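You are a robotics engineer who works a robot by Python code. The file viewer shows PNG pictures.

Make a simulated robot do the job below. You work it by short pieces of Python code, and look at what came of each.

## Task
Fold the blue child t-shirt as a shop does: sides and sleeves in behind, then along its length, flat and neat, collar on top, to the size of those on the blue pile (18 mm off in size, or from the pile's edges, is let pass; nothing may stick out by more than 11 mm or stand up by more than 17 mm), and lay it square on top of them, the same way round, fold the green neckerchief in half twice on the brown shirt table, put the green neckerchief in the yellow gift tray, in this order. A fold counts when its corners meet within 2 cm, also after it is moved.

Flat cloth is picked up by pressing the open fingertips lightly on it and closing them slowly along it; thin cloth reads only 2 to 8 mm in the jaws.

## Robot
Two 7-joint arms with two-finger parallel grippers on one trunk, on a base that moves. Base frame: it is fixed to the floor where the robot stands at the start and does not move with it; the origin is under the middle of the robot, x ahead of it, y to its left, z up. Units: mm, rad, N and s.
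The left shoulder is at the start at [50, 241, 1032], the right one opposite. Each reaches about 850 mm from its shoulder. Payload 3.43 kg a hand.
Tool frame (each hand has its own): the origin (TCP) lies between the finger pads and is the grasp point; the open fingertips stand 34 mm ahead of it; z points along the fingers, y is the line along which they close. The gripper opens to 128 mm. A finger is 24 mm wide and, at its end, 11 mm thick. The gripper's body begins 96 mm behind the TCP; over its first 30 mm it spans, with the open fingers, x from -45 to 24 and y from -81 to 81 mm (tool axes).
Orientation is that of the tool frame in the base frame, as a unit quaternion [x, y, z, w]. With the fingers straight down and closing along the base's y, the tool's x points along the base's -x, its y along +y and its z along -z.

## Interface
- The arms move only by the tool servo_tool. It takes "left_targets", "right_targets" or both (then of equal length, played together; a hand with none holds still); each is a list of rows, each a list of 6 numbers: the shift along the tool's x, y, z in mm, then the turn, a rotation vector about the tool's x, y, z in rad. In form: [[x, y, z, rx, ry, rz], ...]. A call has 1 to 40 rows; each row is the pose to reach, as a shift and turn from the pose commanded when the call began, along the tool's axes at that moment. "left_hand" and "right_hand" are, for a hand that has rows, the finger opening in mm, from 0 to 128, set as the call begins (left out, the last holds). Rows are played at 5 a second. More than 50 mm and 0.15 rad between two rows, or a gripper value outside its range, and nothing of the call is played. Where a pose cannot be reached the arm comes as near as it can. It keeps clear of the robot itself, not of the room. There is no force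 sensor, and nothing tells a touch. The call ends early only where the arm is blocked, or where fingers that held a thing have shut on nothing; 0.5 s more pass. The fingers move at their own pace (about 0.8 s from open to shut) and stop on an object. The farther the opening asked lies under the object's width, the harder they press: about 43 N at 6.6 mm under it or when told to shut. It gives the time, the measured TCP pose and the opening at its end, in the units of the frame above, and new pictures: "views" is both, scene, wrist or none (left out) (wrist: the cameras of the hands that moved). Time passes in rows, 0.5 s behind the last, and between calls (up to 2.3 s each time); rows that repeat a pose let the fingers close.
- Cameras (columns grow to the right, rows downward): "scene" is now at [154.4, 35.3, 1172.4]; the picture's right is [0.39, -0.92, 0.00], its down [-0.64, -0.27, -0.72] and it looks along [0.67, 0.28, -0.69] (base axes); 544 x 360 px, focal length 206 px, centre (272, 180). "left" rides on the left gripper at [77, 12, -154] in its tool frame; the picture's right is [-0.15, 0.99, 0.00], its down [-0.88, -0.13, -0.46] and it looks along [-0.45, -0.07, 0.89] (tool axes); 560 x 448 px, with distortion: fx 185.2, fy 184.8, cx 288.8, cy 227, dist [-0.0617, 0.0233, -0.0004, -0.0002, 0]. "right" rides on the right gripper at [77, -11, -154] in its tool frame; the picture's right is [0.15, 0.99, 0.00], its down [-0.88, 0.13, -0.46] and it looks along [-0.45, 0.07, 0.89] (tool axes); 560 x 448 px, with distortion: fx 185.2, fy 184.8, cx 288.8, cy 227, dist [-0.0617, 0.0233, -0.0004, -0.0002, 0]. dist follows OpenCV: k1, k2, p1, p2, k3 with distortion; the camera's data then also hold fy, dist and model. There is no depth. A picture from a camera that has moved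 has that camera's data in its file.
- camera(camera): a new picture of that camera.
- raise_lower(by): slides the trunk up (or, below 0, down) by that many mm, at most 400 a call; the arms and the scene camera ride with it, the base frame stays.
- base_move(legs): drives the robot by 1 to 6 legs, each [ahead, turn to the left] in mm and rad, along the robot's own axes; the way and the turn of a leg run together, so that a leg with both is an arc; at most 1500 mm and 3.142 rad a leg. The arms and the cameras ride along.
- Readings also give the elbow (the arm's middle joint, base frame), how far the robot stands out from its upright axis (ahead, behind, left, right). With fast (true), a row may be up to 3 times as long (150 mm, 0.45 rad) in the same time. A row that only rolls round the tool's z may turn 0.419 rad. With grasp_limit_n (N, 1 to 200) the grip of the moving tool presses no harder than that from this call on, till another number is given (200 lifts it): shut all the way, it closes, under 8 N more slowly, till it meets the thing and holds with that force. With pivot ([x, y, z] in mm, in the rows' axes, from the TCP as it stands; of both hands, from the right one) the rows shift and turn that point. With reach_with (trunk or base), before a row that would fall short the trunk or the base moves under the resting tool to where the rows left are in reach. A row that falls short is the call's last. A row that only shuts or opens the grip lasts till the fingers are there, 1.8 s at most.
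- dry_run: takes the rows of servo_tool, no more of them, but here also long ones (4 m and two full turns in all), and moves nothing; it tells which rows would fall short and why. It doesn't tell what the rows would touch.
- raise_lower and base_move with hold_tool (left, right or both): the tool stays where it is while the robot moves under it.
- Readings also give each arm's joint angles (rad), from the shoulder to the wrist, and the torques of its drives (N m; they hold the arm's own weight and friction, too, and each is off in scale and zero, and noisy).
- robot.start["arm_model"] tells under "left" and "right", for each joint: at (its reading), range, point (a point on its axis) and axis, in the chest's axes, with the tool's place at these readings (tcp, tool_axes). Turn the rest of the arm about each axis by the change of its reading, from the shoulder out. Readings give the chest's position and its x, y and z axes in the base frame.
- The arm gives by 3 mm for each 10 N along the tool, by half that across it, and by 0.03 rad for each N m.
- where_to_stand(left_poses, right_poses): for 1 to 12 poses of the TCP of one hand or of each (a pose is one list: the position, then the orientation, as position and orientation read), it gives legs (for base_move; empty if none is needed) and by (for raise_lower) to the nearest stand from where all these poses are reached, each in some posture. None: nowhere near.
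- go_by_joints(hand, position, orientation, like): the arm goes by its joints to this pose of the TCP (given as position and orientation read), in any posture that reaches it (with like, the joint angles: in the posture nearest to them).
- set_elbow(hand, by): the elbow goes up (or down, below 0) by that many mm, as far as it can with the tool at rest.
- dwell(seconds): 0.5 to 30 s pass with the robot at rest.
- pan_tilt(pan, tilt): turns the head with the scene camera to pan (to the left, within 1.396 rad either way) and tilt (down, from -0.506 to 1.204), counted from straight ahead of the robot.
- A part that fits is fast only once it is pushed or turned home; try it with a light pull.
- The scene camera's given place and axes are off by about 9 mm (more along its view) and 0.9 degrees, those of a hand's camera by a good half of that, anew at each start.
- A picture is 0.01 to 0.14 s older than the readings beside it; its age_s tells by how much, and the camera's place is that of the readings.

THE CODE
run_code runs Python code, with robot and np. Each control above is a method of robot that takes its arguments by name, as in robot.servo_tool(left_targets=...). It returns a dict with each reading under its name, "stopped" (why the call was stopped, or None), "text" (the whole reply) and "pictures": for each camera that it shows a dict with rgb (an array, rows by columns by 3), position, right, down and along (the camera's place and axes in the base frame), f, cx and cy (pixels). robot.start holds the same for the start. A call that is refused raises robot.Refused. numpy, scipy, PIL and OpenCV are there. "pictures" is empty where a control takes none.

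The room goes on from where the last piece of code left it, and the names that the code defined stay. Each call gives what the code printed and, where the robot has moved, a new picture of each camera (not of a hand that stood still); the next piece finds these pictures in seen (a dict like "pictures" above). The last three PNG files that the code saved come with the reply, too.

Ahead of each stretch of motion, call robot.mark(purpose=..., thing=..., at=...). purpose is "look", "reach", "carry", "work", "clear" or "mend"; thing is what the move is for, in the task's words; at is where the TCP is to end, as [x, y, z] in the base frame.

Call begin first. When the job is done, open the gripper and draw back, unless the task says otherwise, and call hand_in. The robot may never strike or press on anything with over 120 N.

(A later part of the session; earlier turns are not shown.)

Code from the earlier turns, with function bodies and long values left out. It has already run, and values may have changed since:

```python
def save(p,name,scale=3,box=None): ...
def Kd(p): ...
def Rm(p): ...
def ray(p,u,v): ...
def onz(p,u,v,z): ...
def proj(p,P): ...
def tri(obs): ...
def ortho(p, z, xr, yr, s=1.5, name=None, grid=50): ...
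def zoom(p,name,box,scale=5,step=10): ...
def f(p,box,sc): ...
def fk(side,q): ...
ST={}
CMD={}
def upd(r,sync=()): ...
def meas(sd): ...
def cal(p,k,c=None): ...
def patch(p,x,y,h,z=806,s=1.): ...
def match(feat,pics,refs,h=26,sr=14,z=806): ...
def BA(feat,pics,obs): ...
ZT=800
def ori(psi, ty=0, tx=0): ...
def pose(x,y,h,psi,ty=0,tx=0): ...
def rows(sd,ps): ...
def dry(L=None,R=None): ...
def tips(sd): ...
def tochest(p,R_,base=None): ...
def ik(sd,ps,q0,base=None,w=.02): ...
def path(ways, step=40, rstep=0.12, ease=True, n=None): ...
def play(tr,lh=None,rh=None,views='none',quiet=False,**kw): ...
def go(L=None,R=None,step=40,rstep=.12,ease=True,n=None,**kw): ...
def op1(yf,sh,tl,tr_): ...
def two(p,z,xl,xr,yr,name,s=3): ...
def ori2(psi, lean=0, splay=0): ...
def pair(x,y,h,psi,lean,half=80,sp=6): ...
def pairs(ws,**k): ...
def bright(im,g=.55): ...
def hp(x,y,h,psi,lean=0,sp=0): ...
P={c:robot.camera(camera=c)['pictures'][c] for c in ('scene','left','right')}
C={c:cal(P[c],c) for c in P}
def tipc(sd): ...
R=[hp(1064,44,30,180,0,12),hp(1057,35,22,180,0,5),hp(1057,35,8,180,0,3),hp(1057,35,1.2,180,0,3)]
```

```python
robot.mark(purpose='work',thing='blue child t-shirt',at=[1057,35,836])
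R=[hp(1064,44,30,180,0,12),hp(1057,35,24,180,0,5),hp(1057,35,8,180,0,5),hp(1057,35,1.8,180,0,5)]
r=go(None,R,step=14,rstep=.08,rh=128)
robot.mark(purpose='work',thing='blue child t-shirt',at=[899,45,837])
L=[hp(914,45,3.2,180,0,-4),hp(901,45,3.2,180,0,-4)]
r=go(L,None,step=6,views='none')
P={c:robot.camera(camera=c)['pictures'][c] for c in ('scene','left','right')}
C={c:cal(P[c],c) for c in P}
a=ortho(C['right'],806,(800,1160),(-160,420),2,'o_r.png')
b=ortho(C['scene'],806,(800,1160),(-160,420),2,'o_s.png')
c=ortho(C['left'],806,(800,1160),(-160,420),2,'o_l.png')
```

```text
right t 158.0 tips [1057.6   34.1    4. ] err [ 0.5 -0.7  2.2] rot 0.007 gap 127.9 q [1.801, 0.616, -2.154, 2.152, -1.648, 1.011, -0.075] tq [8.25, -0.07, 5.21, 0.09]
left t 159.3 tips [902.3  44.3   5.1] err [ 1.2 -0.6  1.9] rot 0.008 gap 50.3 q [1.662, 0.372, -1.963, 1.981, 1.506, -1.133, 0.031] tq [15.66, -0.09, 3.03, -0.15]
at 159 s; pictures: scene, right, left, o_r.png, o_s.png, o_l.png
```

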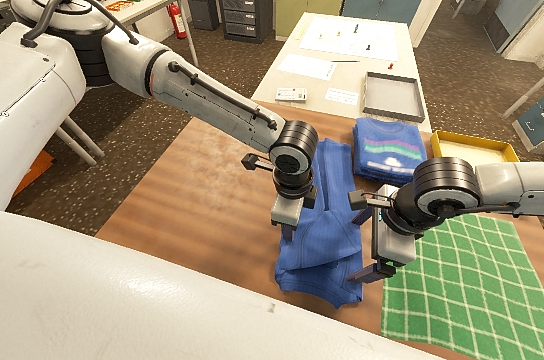

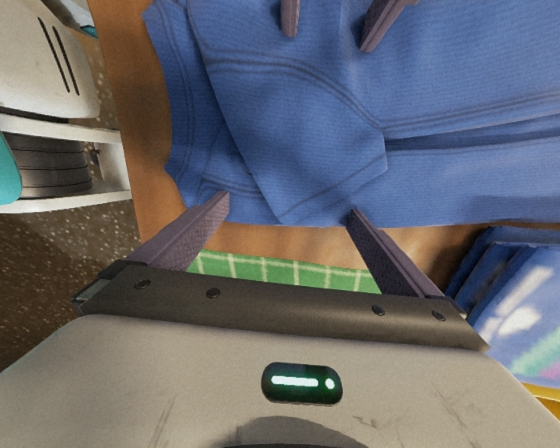

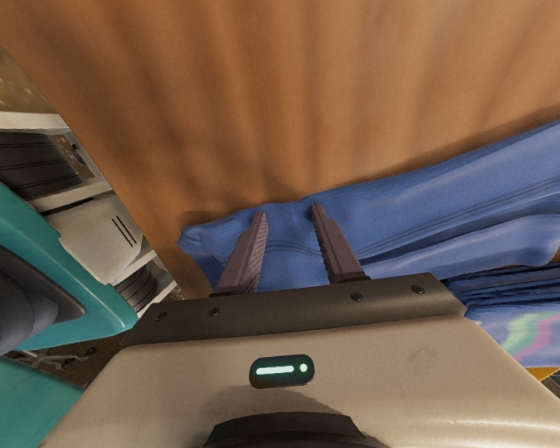

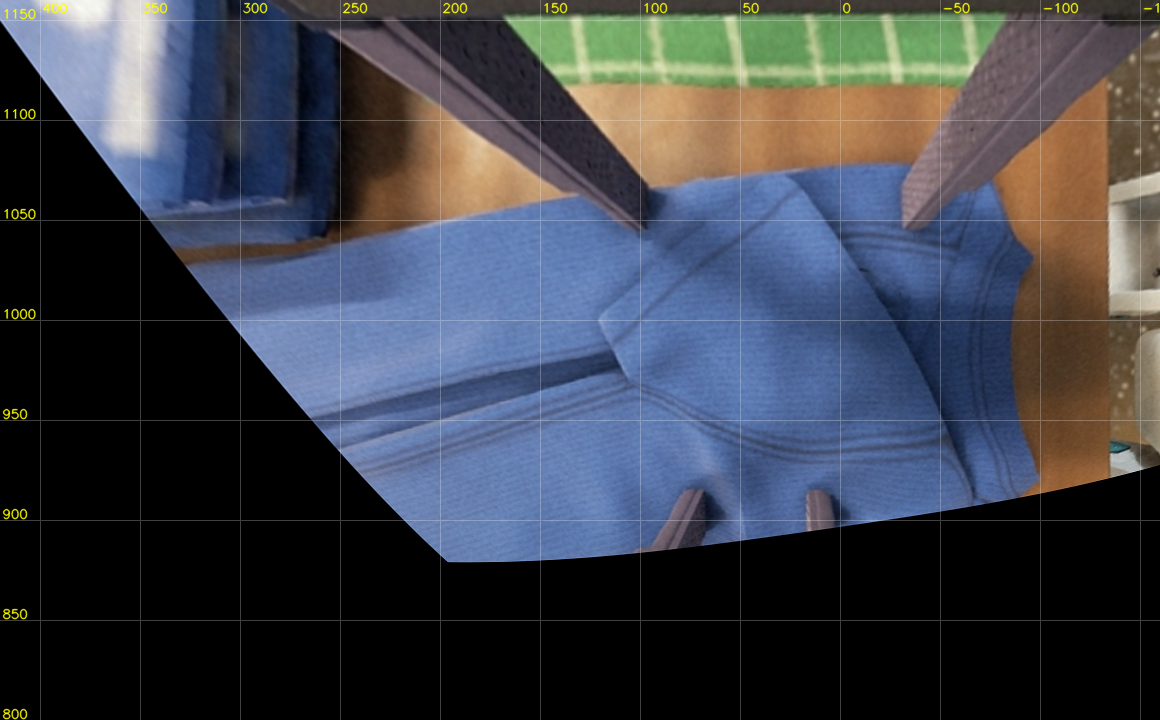

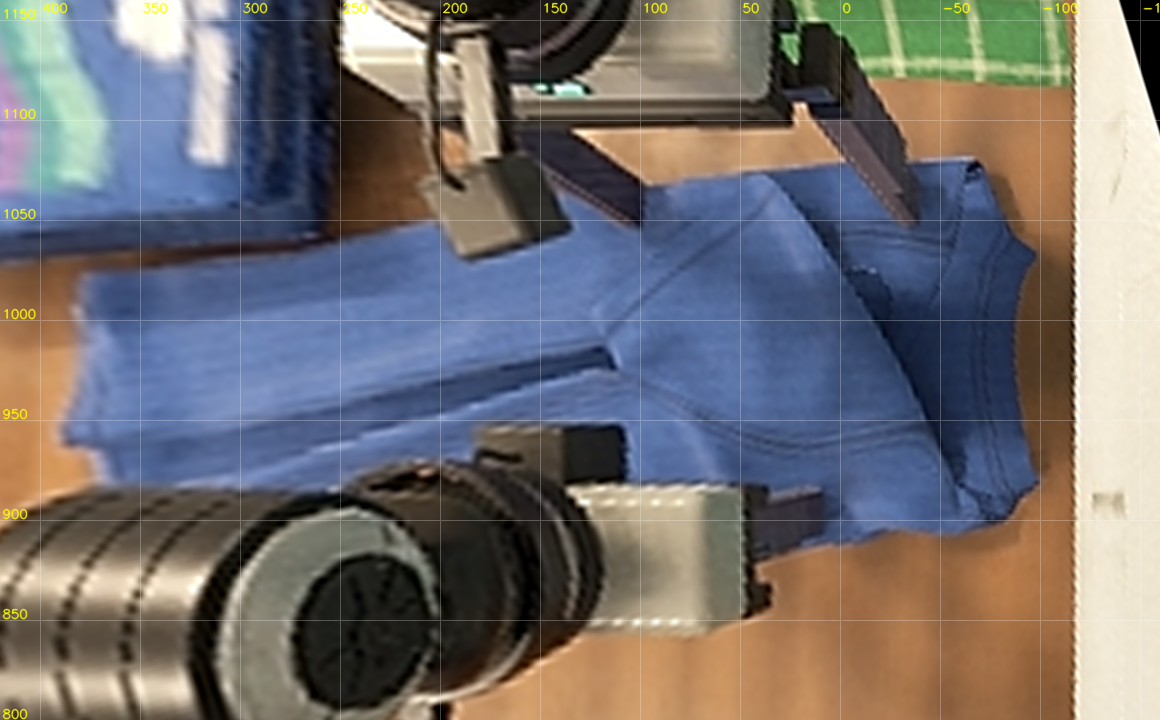

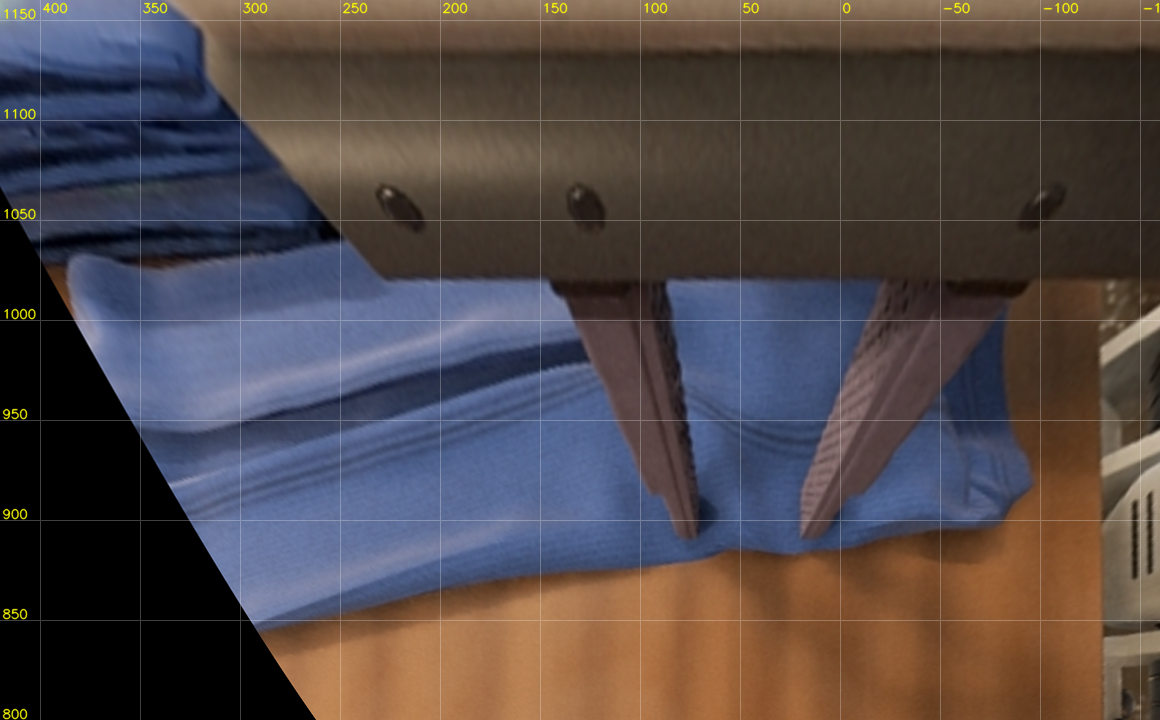

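```python
L=[hp(902,44,2.2,180,0,-4),hp(880,20,2.2,180,0,-4)]
R=[hp(1057,35,1.8,180,0,5),hp(1035,11,1.8,180,0,5)]
dry(L,R)
robot.mark(purpose='work',thing='blue child t-shirt',at=[880,20,836])
r=go(L,R,step=9)
P={c:robot.camera(camera=c)['pictures'][c] for c in ('scene','left','right')}
C={c:cal(P[c],c) for c in P}
a=ortho(C['right'],806,(780,1160),(-160,420),2,'o_r.png')
b=ortho(C['scene'],806,(780,1160),(-160,420),2,'o_s.png')
c=ortho(C['left'],806,(780,1160),(-160,420),2,'o_l.png')
```

```text
every row is in reach
left t 160.8 tips [881.4  19.6   4.8] err [ 1.3 -0.4  2.6] rot 0.006 gap 50.3 q [1.691, 0.431, -2.007, 2.107, 1.457, -1.108, 0.103] tq [14.11, -0.85, 2.9, 0.03]
right t 160.8 tips [1035.5   11.4    4. ] err [0.4 0.6 2.2] rot 0.007 gap 127.9 q [1.794, 0.541, -2.143, 2.203, -1.684, 1.007, 0.063] tq [7.76, -0.31, 5.21, 0.25]
at 161 s; pictures: scene, right, left, o_r.png, o_s.png, o_l.png
```

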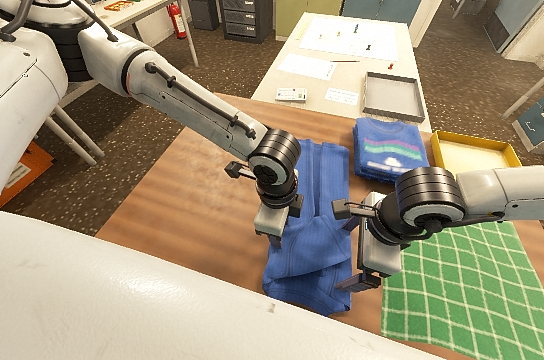

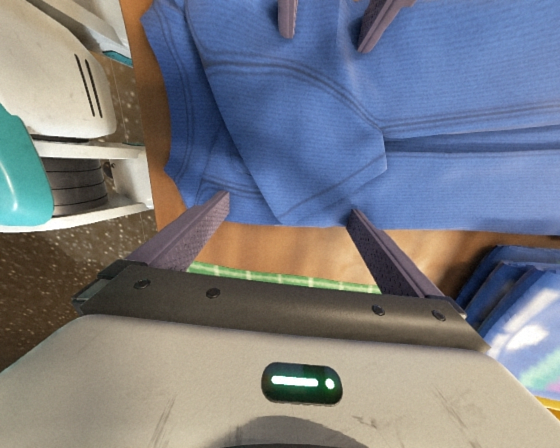

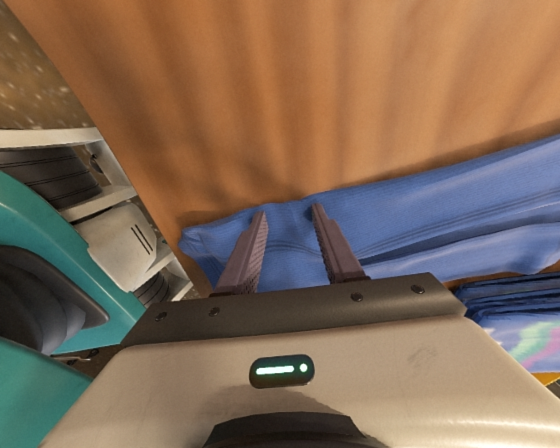

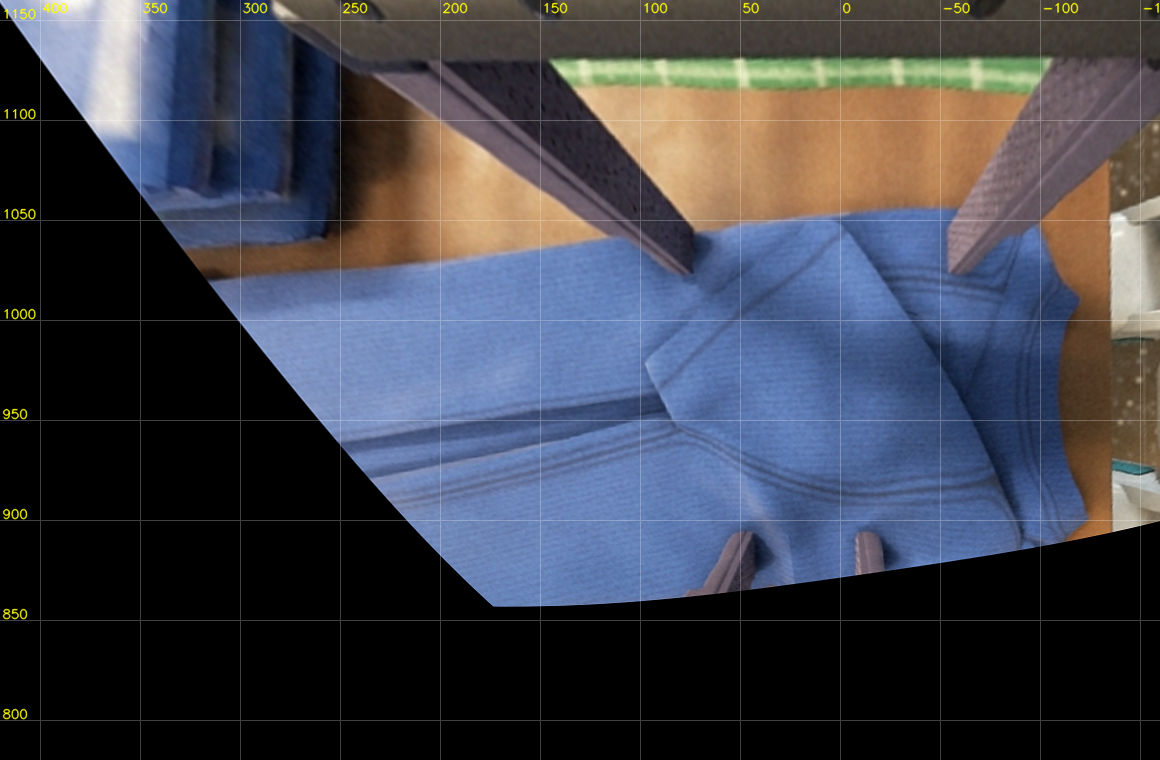

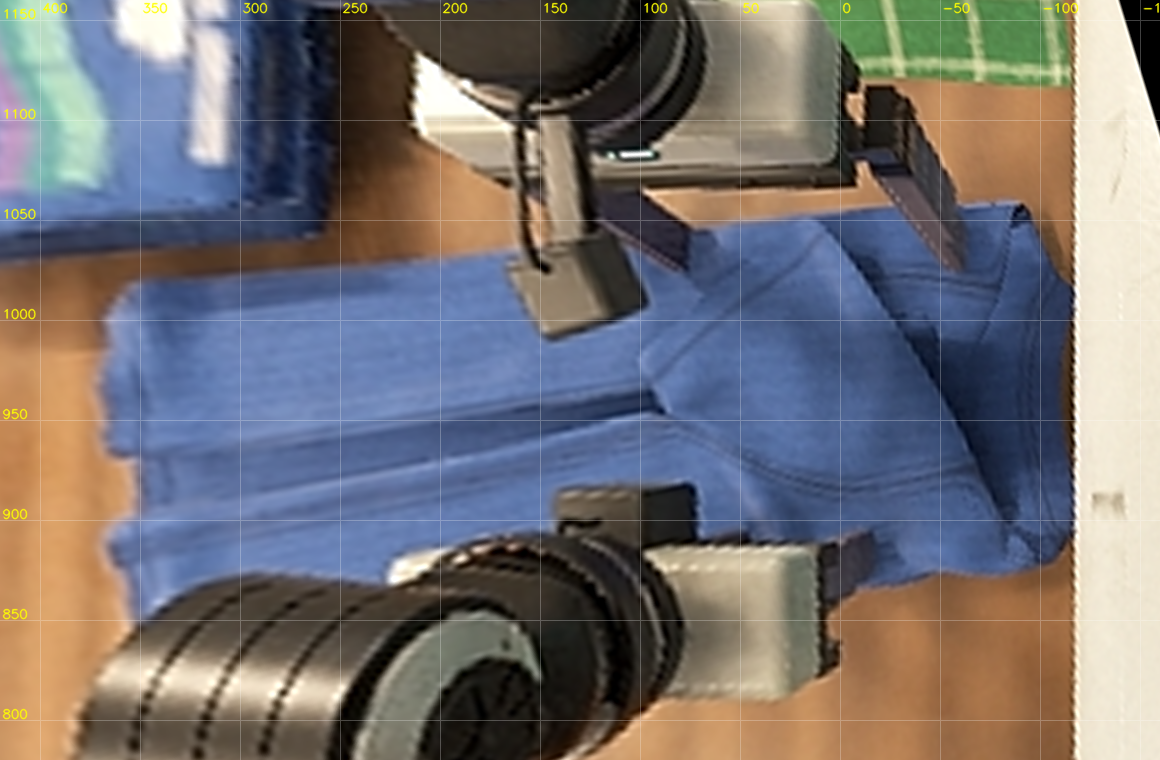

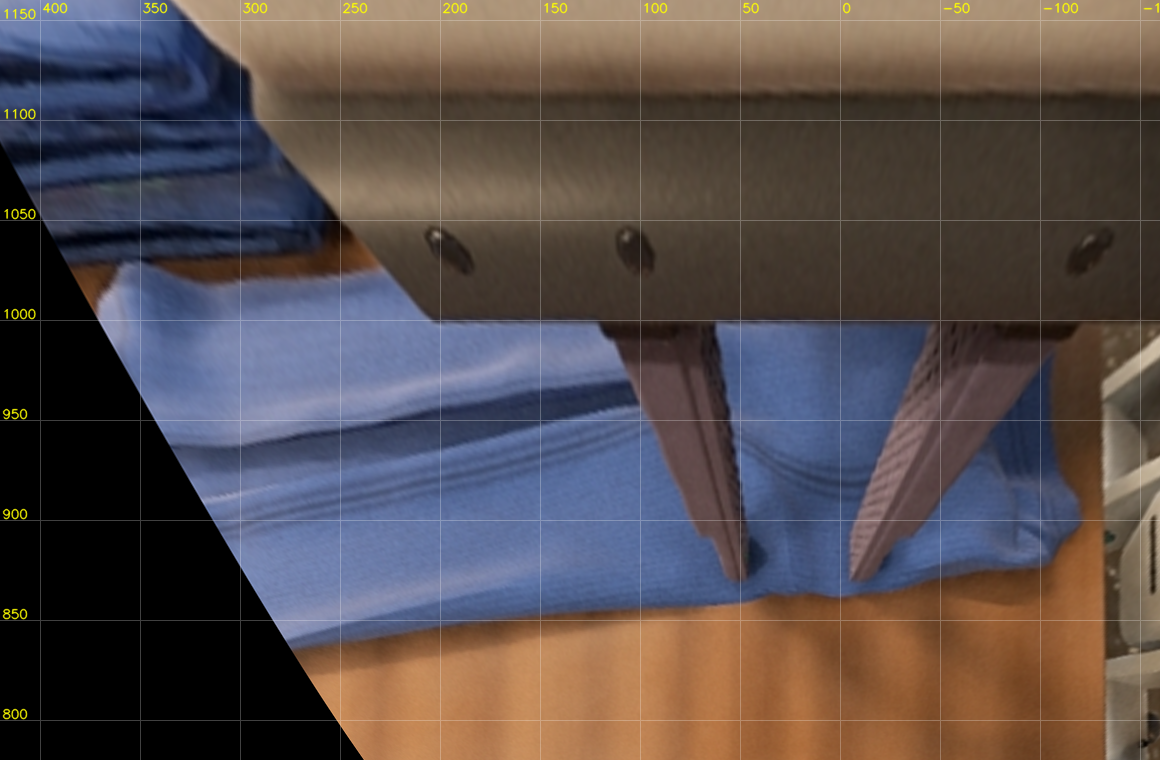

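```python
l1,r1=pair(930,300,70,186,4,half=66,sp=11)
l2,r2=pair(925,338,45,186,5,half=63,sp=11)
l3,r3=pair(925,348,3,186,5,half=63,sp=11)
L=[hp(880,22,32,180,0,-5),hp(876,80,65,181,0,-6),l1,l2]
R=[hp(1035,13,32,180,0,6),hp(1028,75,65,181,0,7),r1,r2]
dry(L+[l3],R+[r3])
for ln in (0,2,3):
    l3,r3=pair(925,348,3,186,ln,half=63,sp=11);print(ln);dry(L+[l3],R+[r3])
```

```text
right hand would fall short: row 5 (row 5: joint 4 at its end (1 is at the shoulder); short by 22.0 mm and 0.0 rad; no clear posture reaches the last pose from here; it does with the base 100.0 mm ahead and 0.0 to the left; it does with the tool turned by [0.262, 0.035, -0.052] rad about the base axes; with reach_with the robot looks for a place from which the rows are in reach)
0
right hand would fall short: row 5 (row 5: the arm is stretched; short by 37.0 mm and 0.07 rad; no clear posture reaches the last pose from here; it does with the base 100.0 mm ahead and 0.0 to the left; it does with the tool turned by [0.314, 0.401, -0.07] rad about the base axes; with reach_with the robot looks for a place from which the rows are in reach)
2
right hand would fall short: row 5 (row 5: the arm is stretched; short by 33.0 mm and 0.035 rad; no clear posture reaches the last pose from here; it does with the base 100.0 mm ahead and 0.0 to the left; it does with the tool turned by [0.314, 0.401, -0.052] rad about the base axes; with reach_with the robot looks for a place from which the rows are in reach)
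3
right hand would fall short: row 5 (row 5: the arm is stretched; short by 31.0 mm and 0.017 rad; no clear posture reaches the last pose from here; it does with the base 100.0 mm ahead and 0.0 to the left; it does with the tool turned by [0.314, 0.401, -0.052] rad about the base axes; with reach_with the robot looks for a place from which the rows are in reach)
at 161 s; pictures: scene
```

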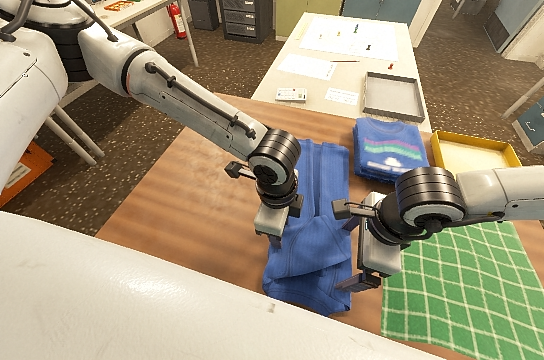

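```python
def dryt(L=None,R=None):
    kw={}
    if L: kw['left_targets']=rows('left',L)
    if R: kw['right_targets']=rows('right',R)
    try: return robot.dry_run(**kw)['text']
    except robot.Refused as e: return 'refused '+str(e)
for psi,ln,sp in ((180,5,11),(180,8,11),(176,6,11),(184,9,11),(184,10,11),(180,8,15)):
    t=dryt(L[:3]+[hp(862,336,3,186,5,-11)],R[:3]+[hp(988,345,3,psi,ln,sp)])
    print(psi,ln,sp,t[:120])
```

```text
180 5 11 every row is in reach
180 8 11 every row is in reach
176 6 11 every row is in reach
184 9 11 every row is in reach
184 10 11 every row is in reach
180 8 15 every row is in reach
at 161 s; pictures: scene
```

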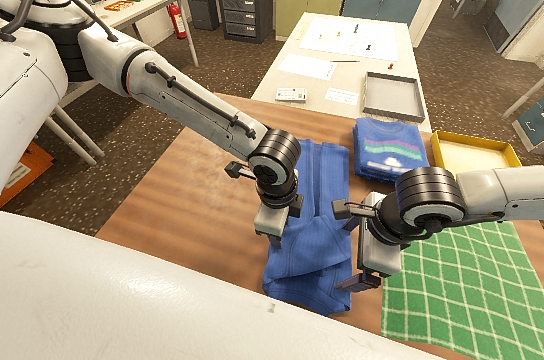

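```python
L=[hp(880,22,32,180,0,-5),hp(876,80,65,181,0,-6),hp(864,290,70,184,4,-11),hp(862,328,48,184,5,-11)]
R=[hp(1035,13,32,180,0,6),hp(1028,75,65,181,0,7),hp(992,298,70,182,5,11),hp(988,336,48,182,6,11)]
robot.mark(purpose='reach',thing='blue child t-shirt',at=[862,330,880])
tr=path({'left':L,'right':R},step=38)
r=play({k:v[:2] for k,v in tr.items()},quiet=True) if False else None
r=play(tr,lh=40,rh=40)
P={c:robot.camera(camera=c)['pictures'][c] for c in ('scene','left','right')}
C={c:cal(P[c],c) for c in P}
a=ortho(C['right'],806,(780,1100),(100,450),3,'o_r.png')
b=ortho(C['scene'],806,(780,1160),(-160,420),2,'o_s.png')
c=ortho(C['left'],806,(780,1100),(100,450),3,'o_l.png')
```

```text
left t 163.8 tips [862.9 327.2  47.9] err [ 1.  -0.4 -0. ] rot 0.01 gap 39.4 q [1.56, 0.187, -1.768, 0.806, 1.805, -1.241, -0.923] tq [24.31, -0.26, 3.11, -0.82]
right t 163.8 tips [988.2 335.8  47.7] err [ 0.3 -0.1 -0.3] rot 0.003 gap 40.2 q [1.573, 0.08, -1.847, 0.672, -1.229, 1.215, -1.082] tq [15.06, 0.22, 5.39, -1.6]
at 164 s; pictures: scene, right, left, o_r.png, o_s.png, o_l.png
```

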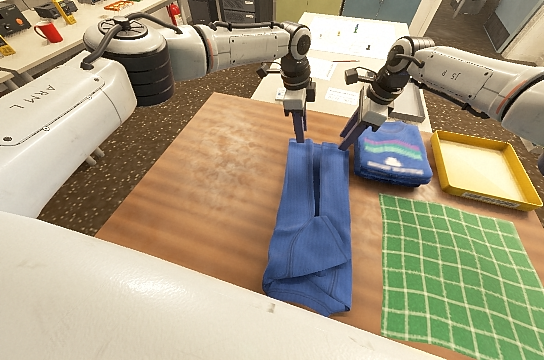

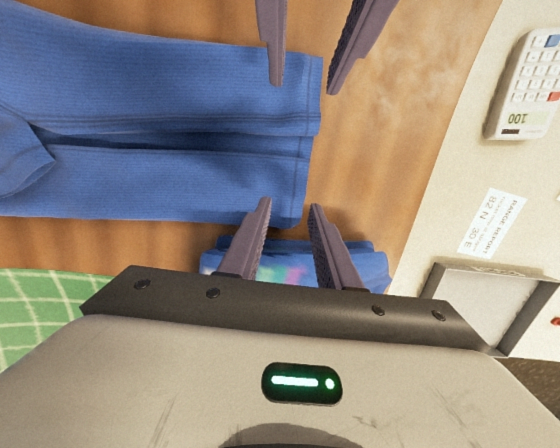

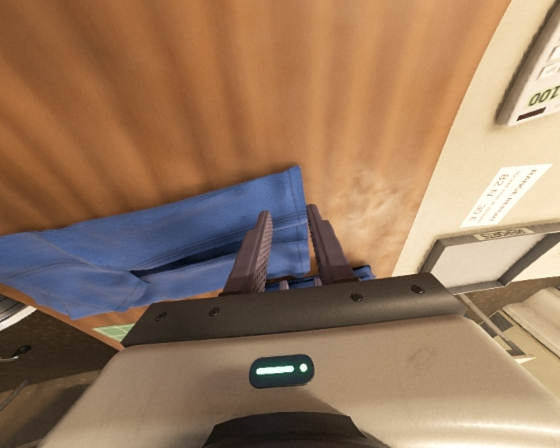

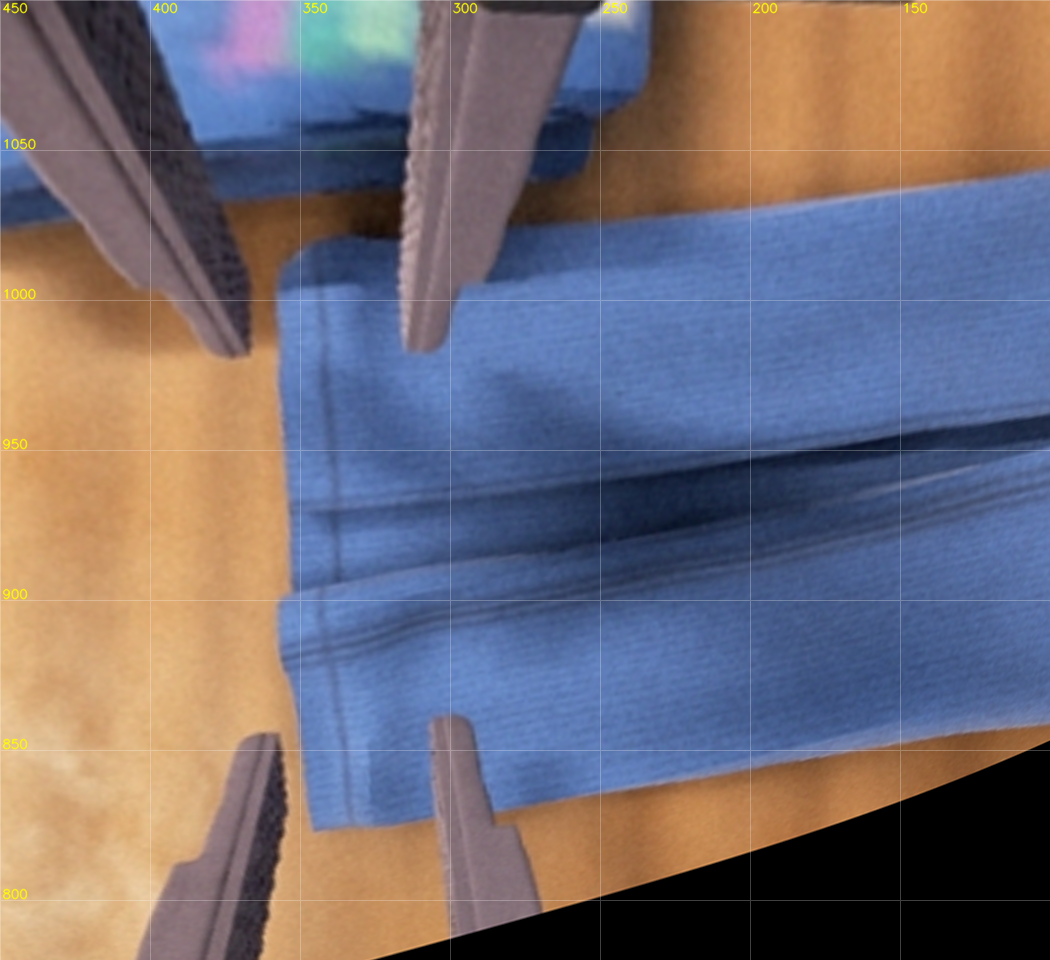

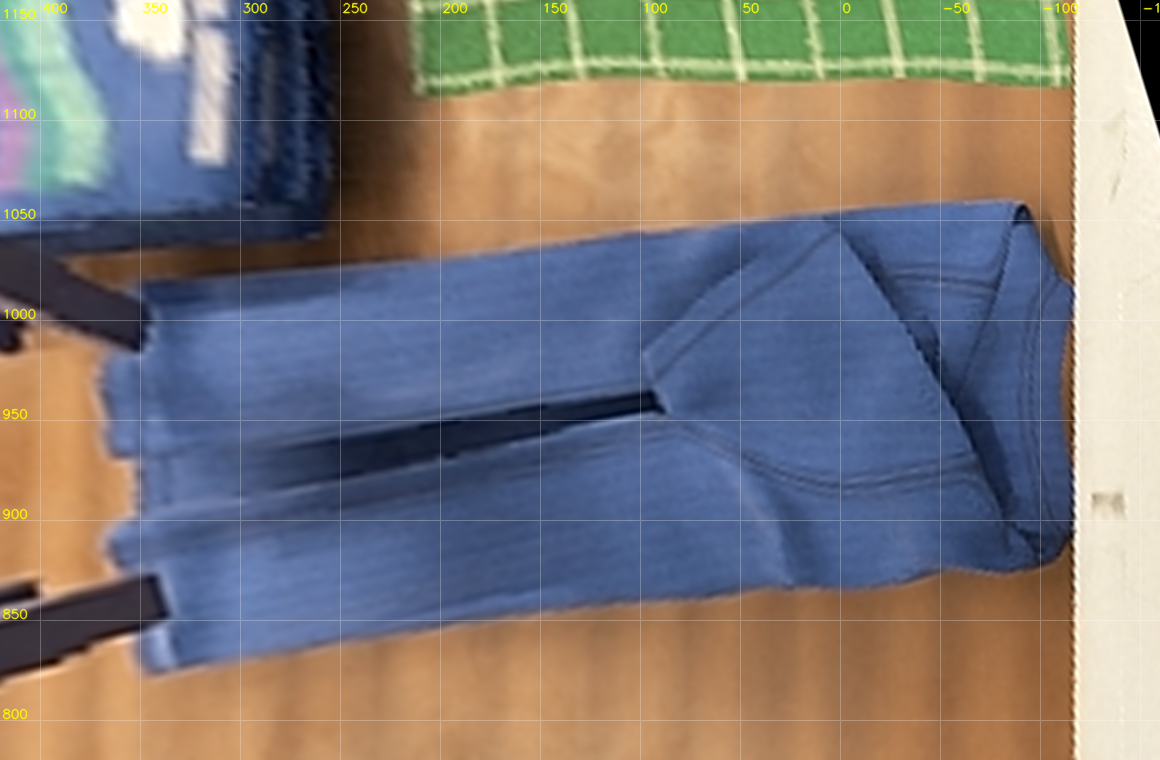

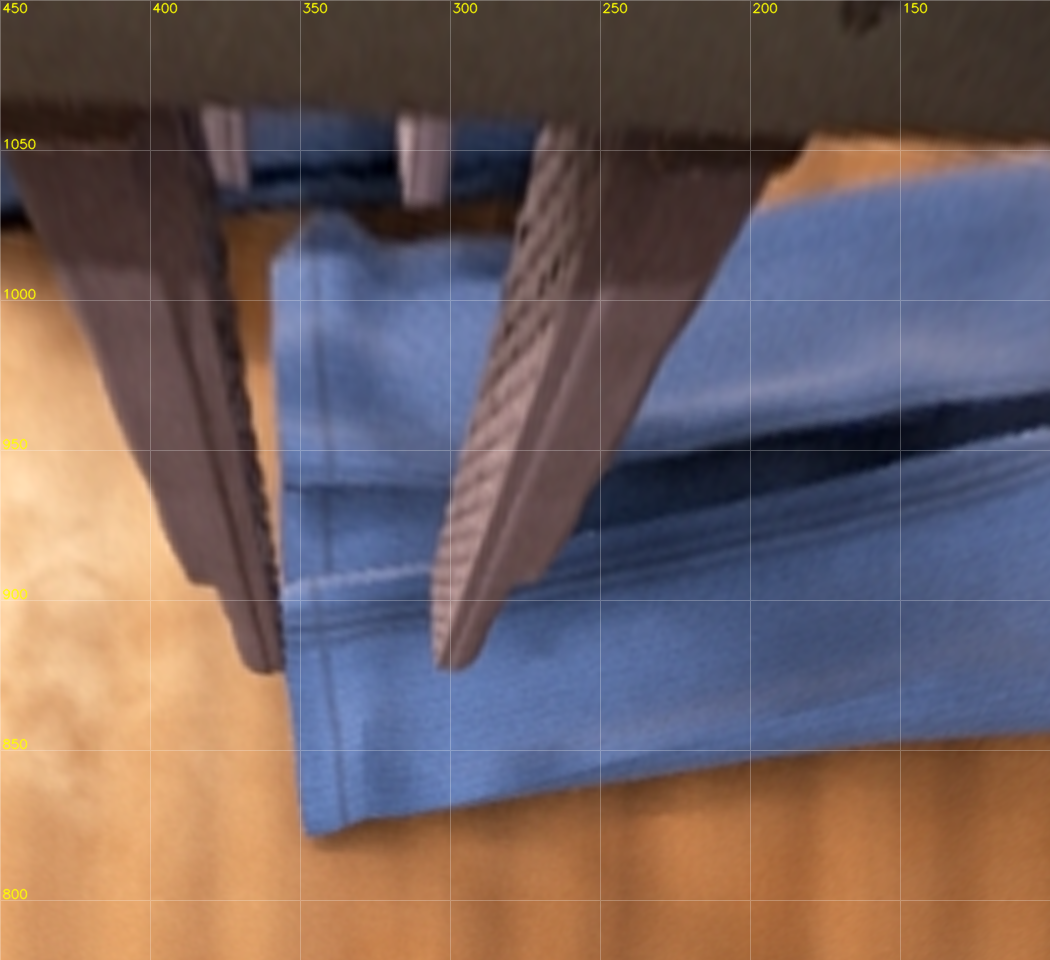

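```python
def lowp(x,y,hl,psi,lean,sp,gap):
    # pose whose lowest fingertip corner is at height hl; x,y = centre between the tips
    R_=ori2(psi,lean,sp)
    dz=min((R_@np.array([a,b,0]))[2] for a in(-12,12) for b in(-gap/2-11,gap/2+11))
    return hp(x,y,hl-dz,psi,lean,sp)
L=[lowp(859,340,16,184,5,-8,40),lowp(859,340,1.2,184,5,-8,40),lowp(861,314,1.0,184,-1,-8,40)]
R=[lowp(986,348,16,182,6.5,11,40),lowp(986,348,1.2,182,6.5,11,40),lowp(988,322,1.0,181,0,11,40)]
print(dryt(L,R))
R[2]=lowp(988,322,1.0,180,-1,11,40);print(dryt(L,R))
print(ST['stands out'])
```

```text
every row is in reach
every row is in reach
[700.0, 280.0, 350.0, 320.0]
at 164 s; pictures: scene
```

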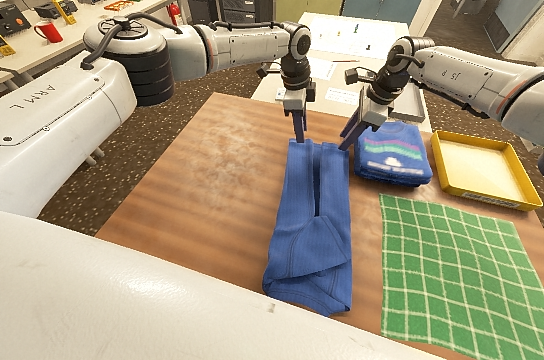

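```python
robot.mark(purpose='reach',thing='blue child t-shirt',at=[861,314,837])
L=[lowp(859,340,18,184,5,-8,40),lowp(859,340,1.2,184,5,-8,40)]
R=[lowp(986,348,18,182,6.5,11,40),lowp(986,348,1.2,182,6.5,11,40)]
t1=path({'left':L,'right':R},step=15)
# draw in, keeping the lowest corner at the same height
Ls=[lowp(859+2*s,340-26*s,1.1,184,5-5.5*s,-8,40) for s in (.2,.5,.8,1)]
Rs=[lowp(986+2*s,348-26*s,1.1,182-s,6.5-7*s,11,40) for s in (.2,.5,.8,1)]
r=play({'left':t1['left']+Ls,'right':t1['right']+Rs})
P={c:robot.camera(camera=c)['pictures'][c] for c in ('scene','left','right')}
C={c:cal(P[c],c) for c in P}
save(P['right'],'r.png',4,(190,0,400,260))
save(P['left'],'l.png',5,(200,140,380,300))
b=ortho(C['scene'],806,(780,1160),(-160,420),2,'o_s.png')
```

```text
left t 166.0 tips [861.5 313.4   4.9] err [ 0.5 -0.5  1.9] rot 0.005 gap 39.4 q [1.484, 0.07, -1.806, 0.595, 1.85, -1.299, -1.007] tq [21.1, -0.92, 2.04, -0.46]
right t 166.0 tips [988.3 322.2   5.4] err [0.3 0.1 1.8] rot 0.003 gap 40.2 q [1.454, -0.084, -1.819, 0.311, -1.192, 1.326, -1.241] tq [13.37, -0.8, 2.26, -1.08]
at 166 s; pictures: scene, right, left, r.png, l.png, o_s.png
```

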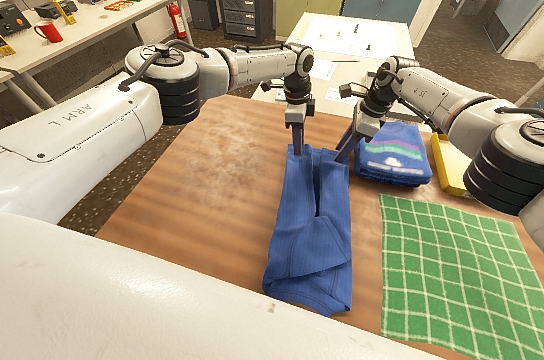

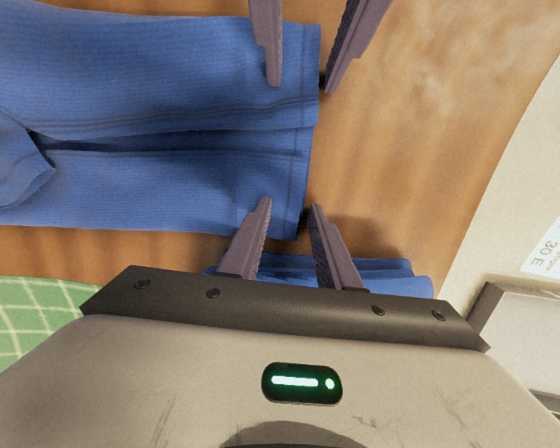

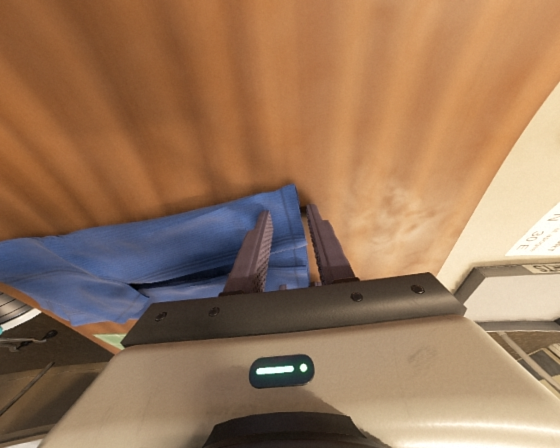

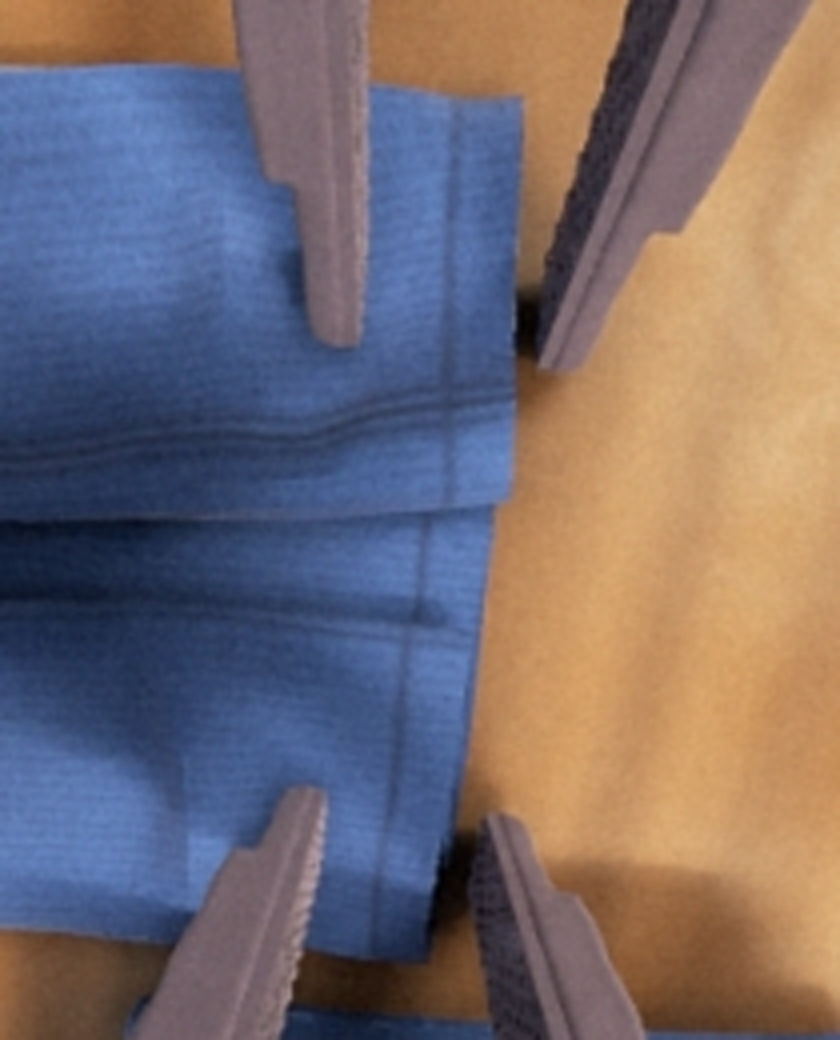

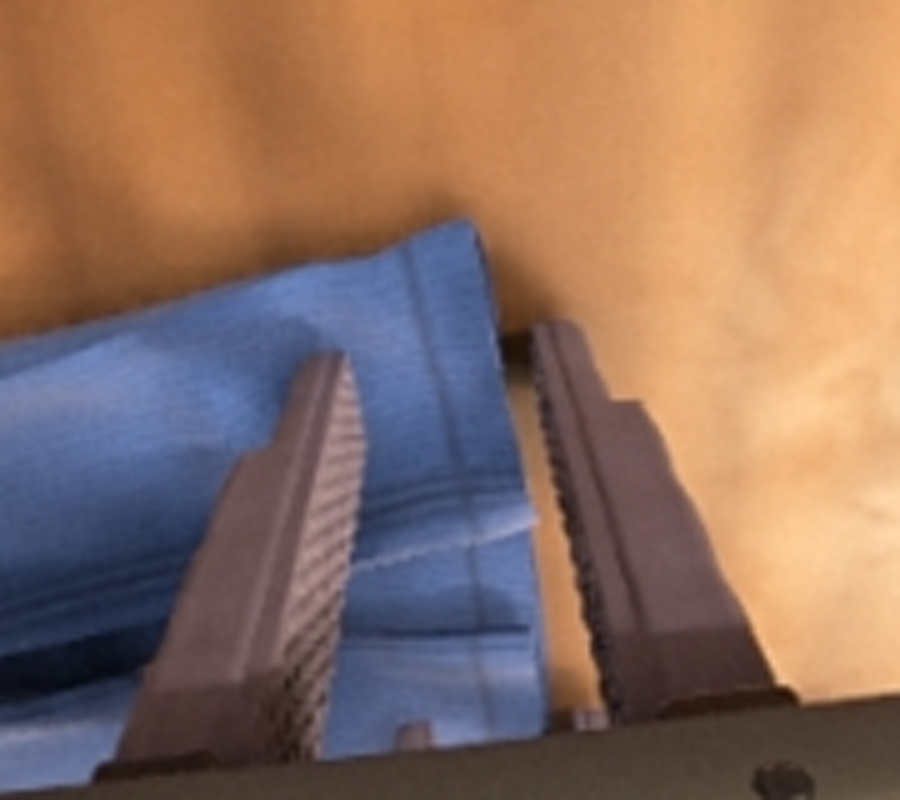

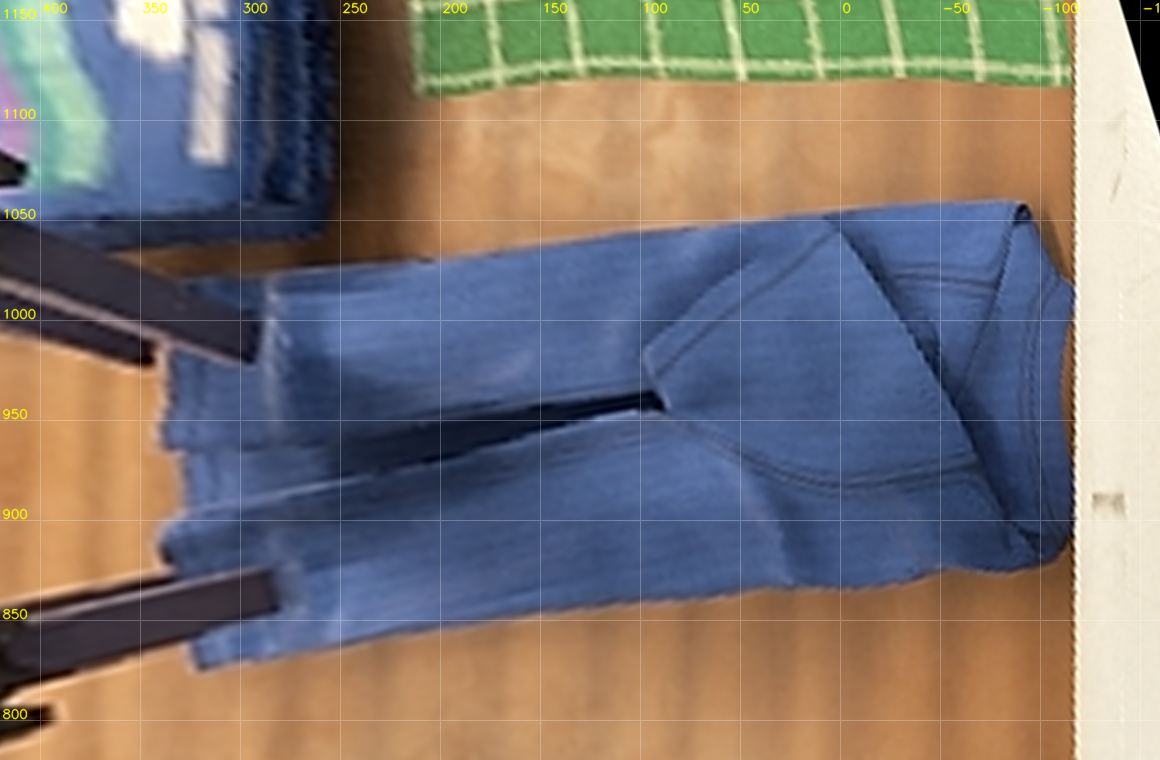

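```python
robot.mark(purpose='work',thing='blue child t-shirt',at=[861,314,837])
r=play({'left':[CMD['left']],'right':[CMD['right']]},lh=0,rh=0,grasp_limit_n=7.5)
P={c:robot.camera(camera=c)['pictures'][c] for c in ('scene','left','right')}
C={c:cal(P[c],c) for c in P}
save(bright(P['right']['rgb'],.8),'r.png',4,(190,0,400,260))
save(bright(P['left']['rgb'],.8),'l.png',5,(200,140,380,300))
save(P['scene'],'s.png',6,(250,100,400,230))
```

```text
left t 168.7 tips [861.7 312.9   5.1] err [ 0.7 -0.9  2.1] rot 0.008 gap 4.3 q [1.482, 0.065, -1.803, 0.586, 1.848, -1.304, -1.016] tq [21.39, -0.91, 2.03, -1.16]
right t 168.7 tips [988.3 321.1   5.5] err [ 0.4 -0.8  1.9] rot 0.003 gap 9.0 q [1.45, -0.091, -1.817, 0.295, -1.19, 1.333, -1.248] tq [13.73, 0.3, 1.96, -0.83]
at 169 s; pictures: scene, right, left, r.png, l.png, s.png
```

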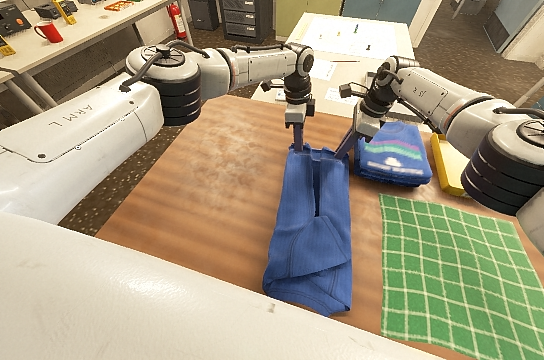

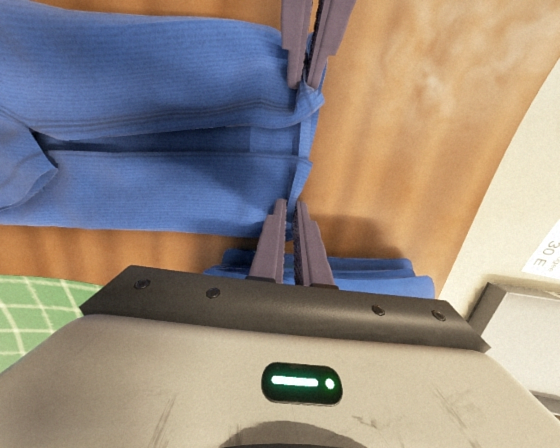

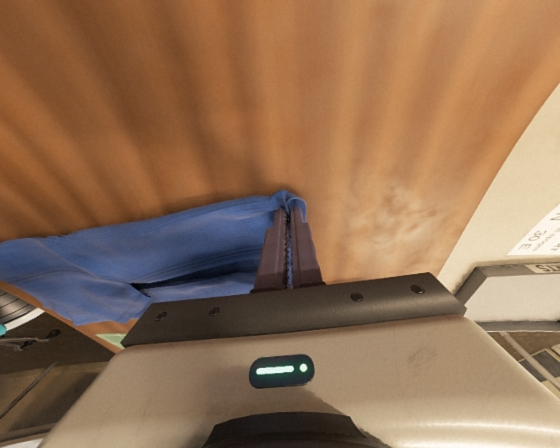

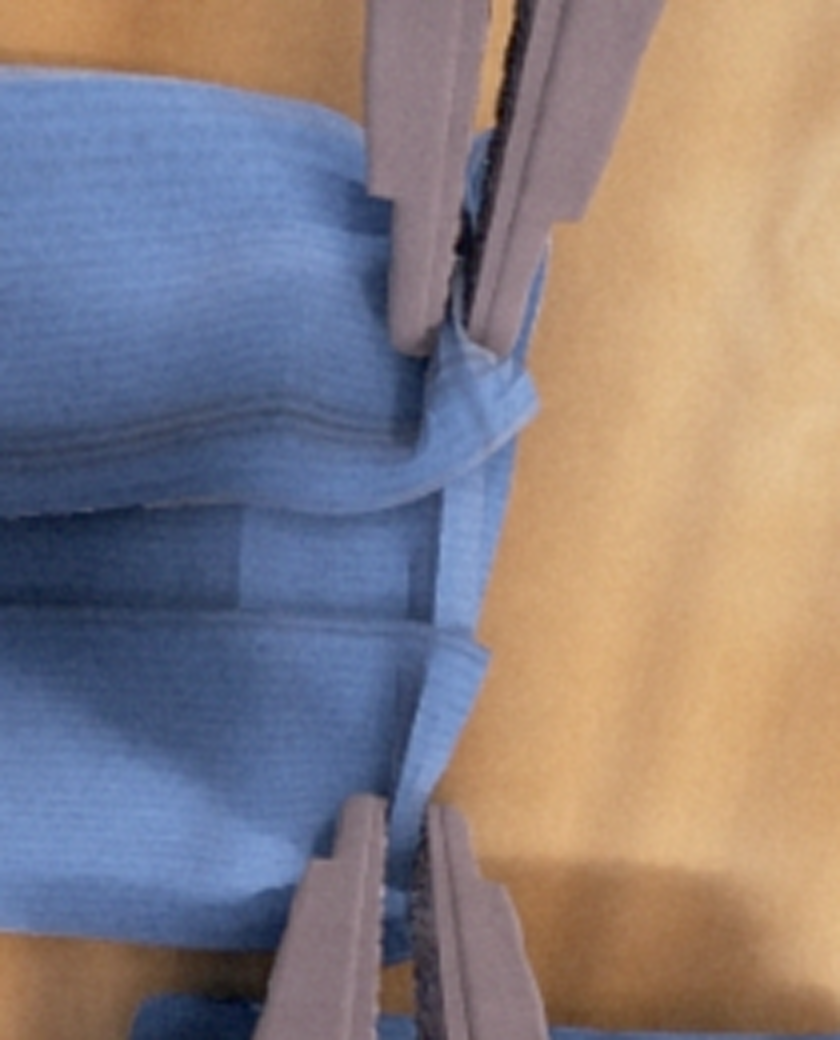

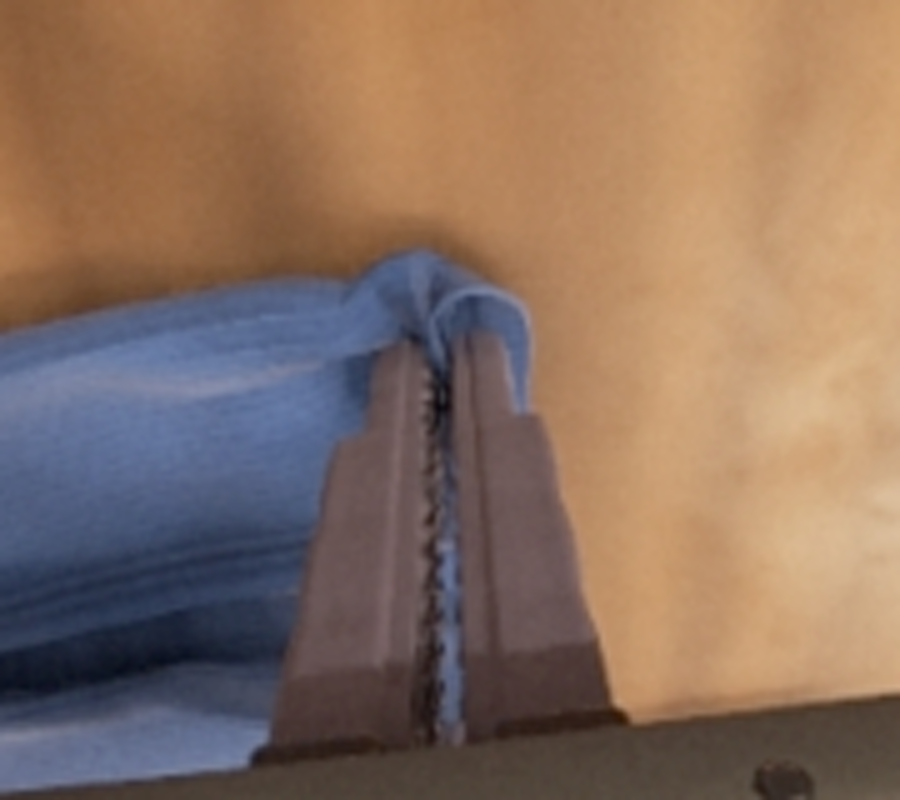

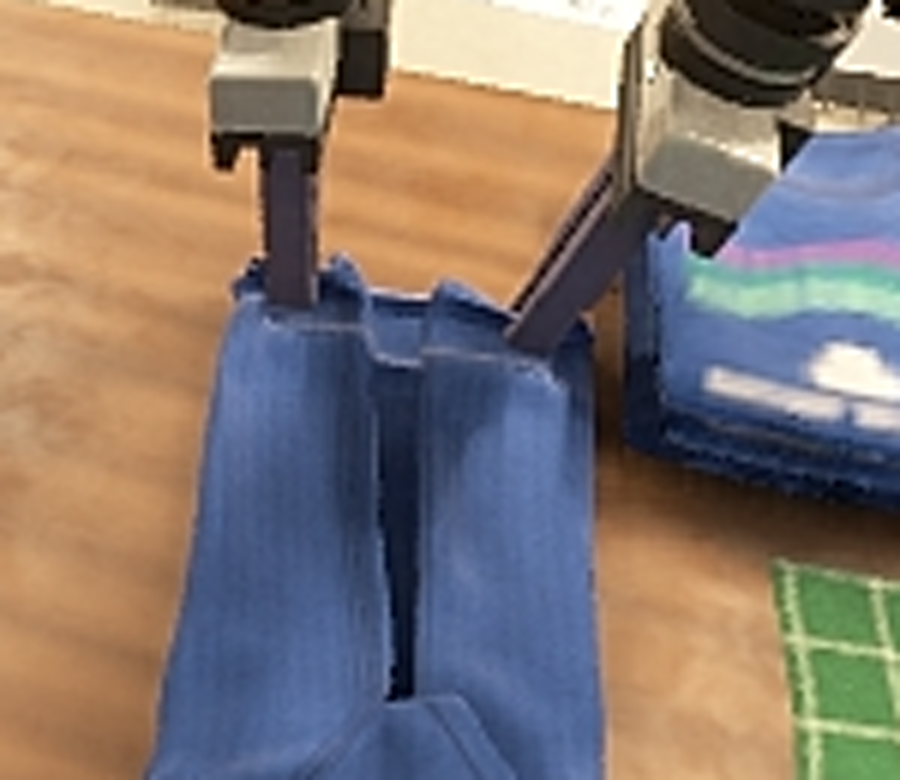

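```python
La=lowp(861,313,1.3,184,1,-8,20)
Lb=lowp(861,313,1.2,184,1,-8,40)
def nearp(x,y,hl,psi,lean,sp,gap,side=-1):
    # pose whose near (side=-1) finger's lowest corner is at hl
    R_=ori2(psi,lean,sp)
    dz=min((R_@np.array([a,b,0]))[2] for a in(-12,12) for b in(side*gap/2,side*(gap/2+11)))
    return hp(x,y,hl-dz,psi,lean,sp)
for y in (313,310):
  for ln in (-4.5,-3.5):
    print(y,ln,dryt([La,Lb,nearp(861,y,1.0,184,ln,-8,40)])[:150])
print(dryt([La,Lb,nearp(861,313,1.0,187,-4.5,-9,40)])[:150])
```

```text
313 -4.5 every row is in reach
313 -3.5 every row is in reach
310 -4.5 every row is in reach
310 -3.5 every row is in reach
every row is in reach
at 169 s; pictures: scene
```

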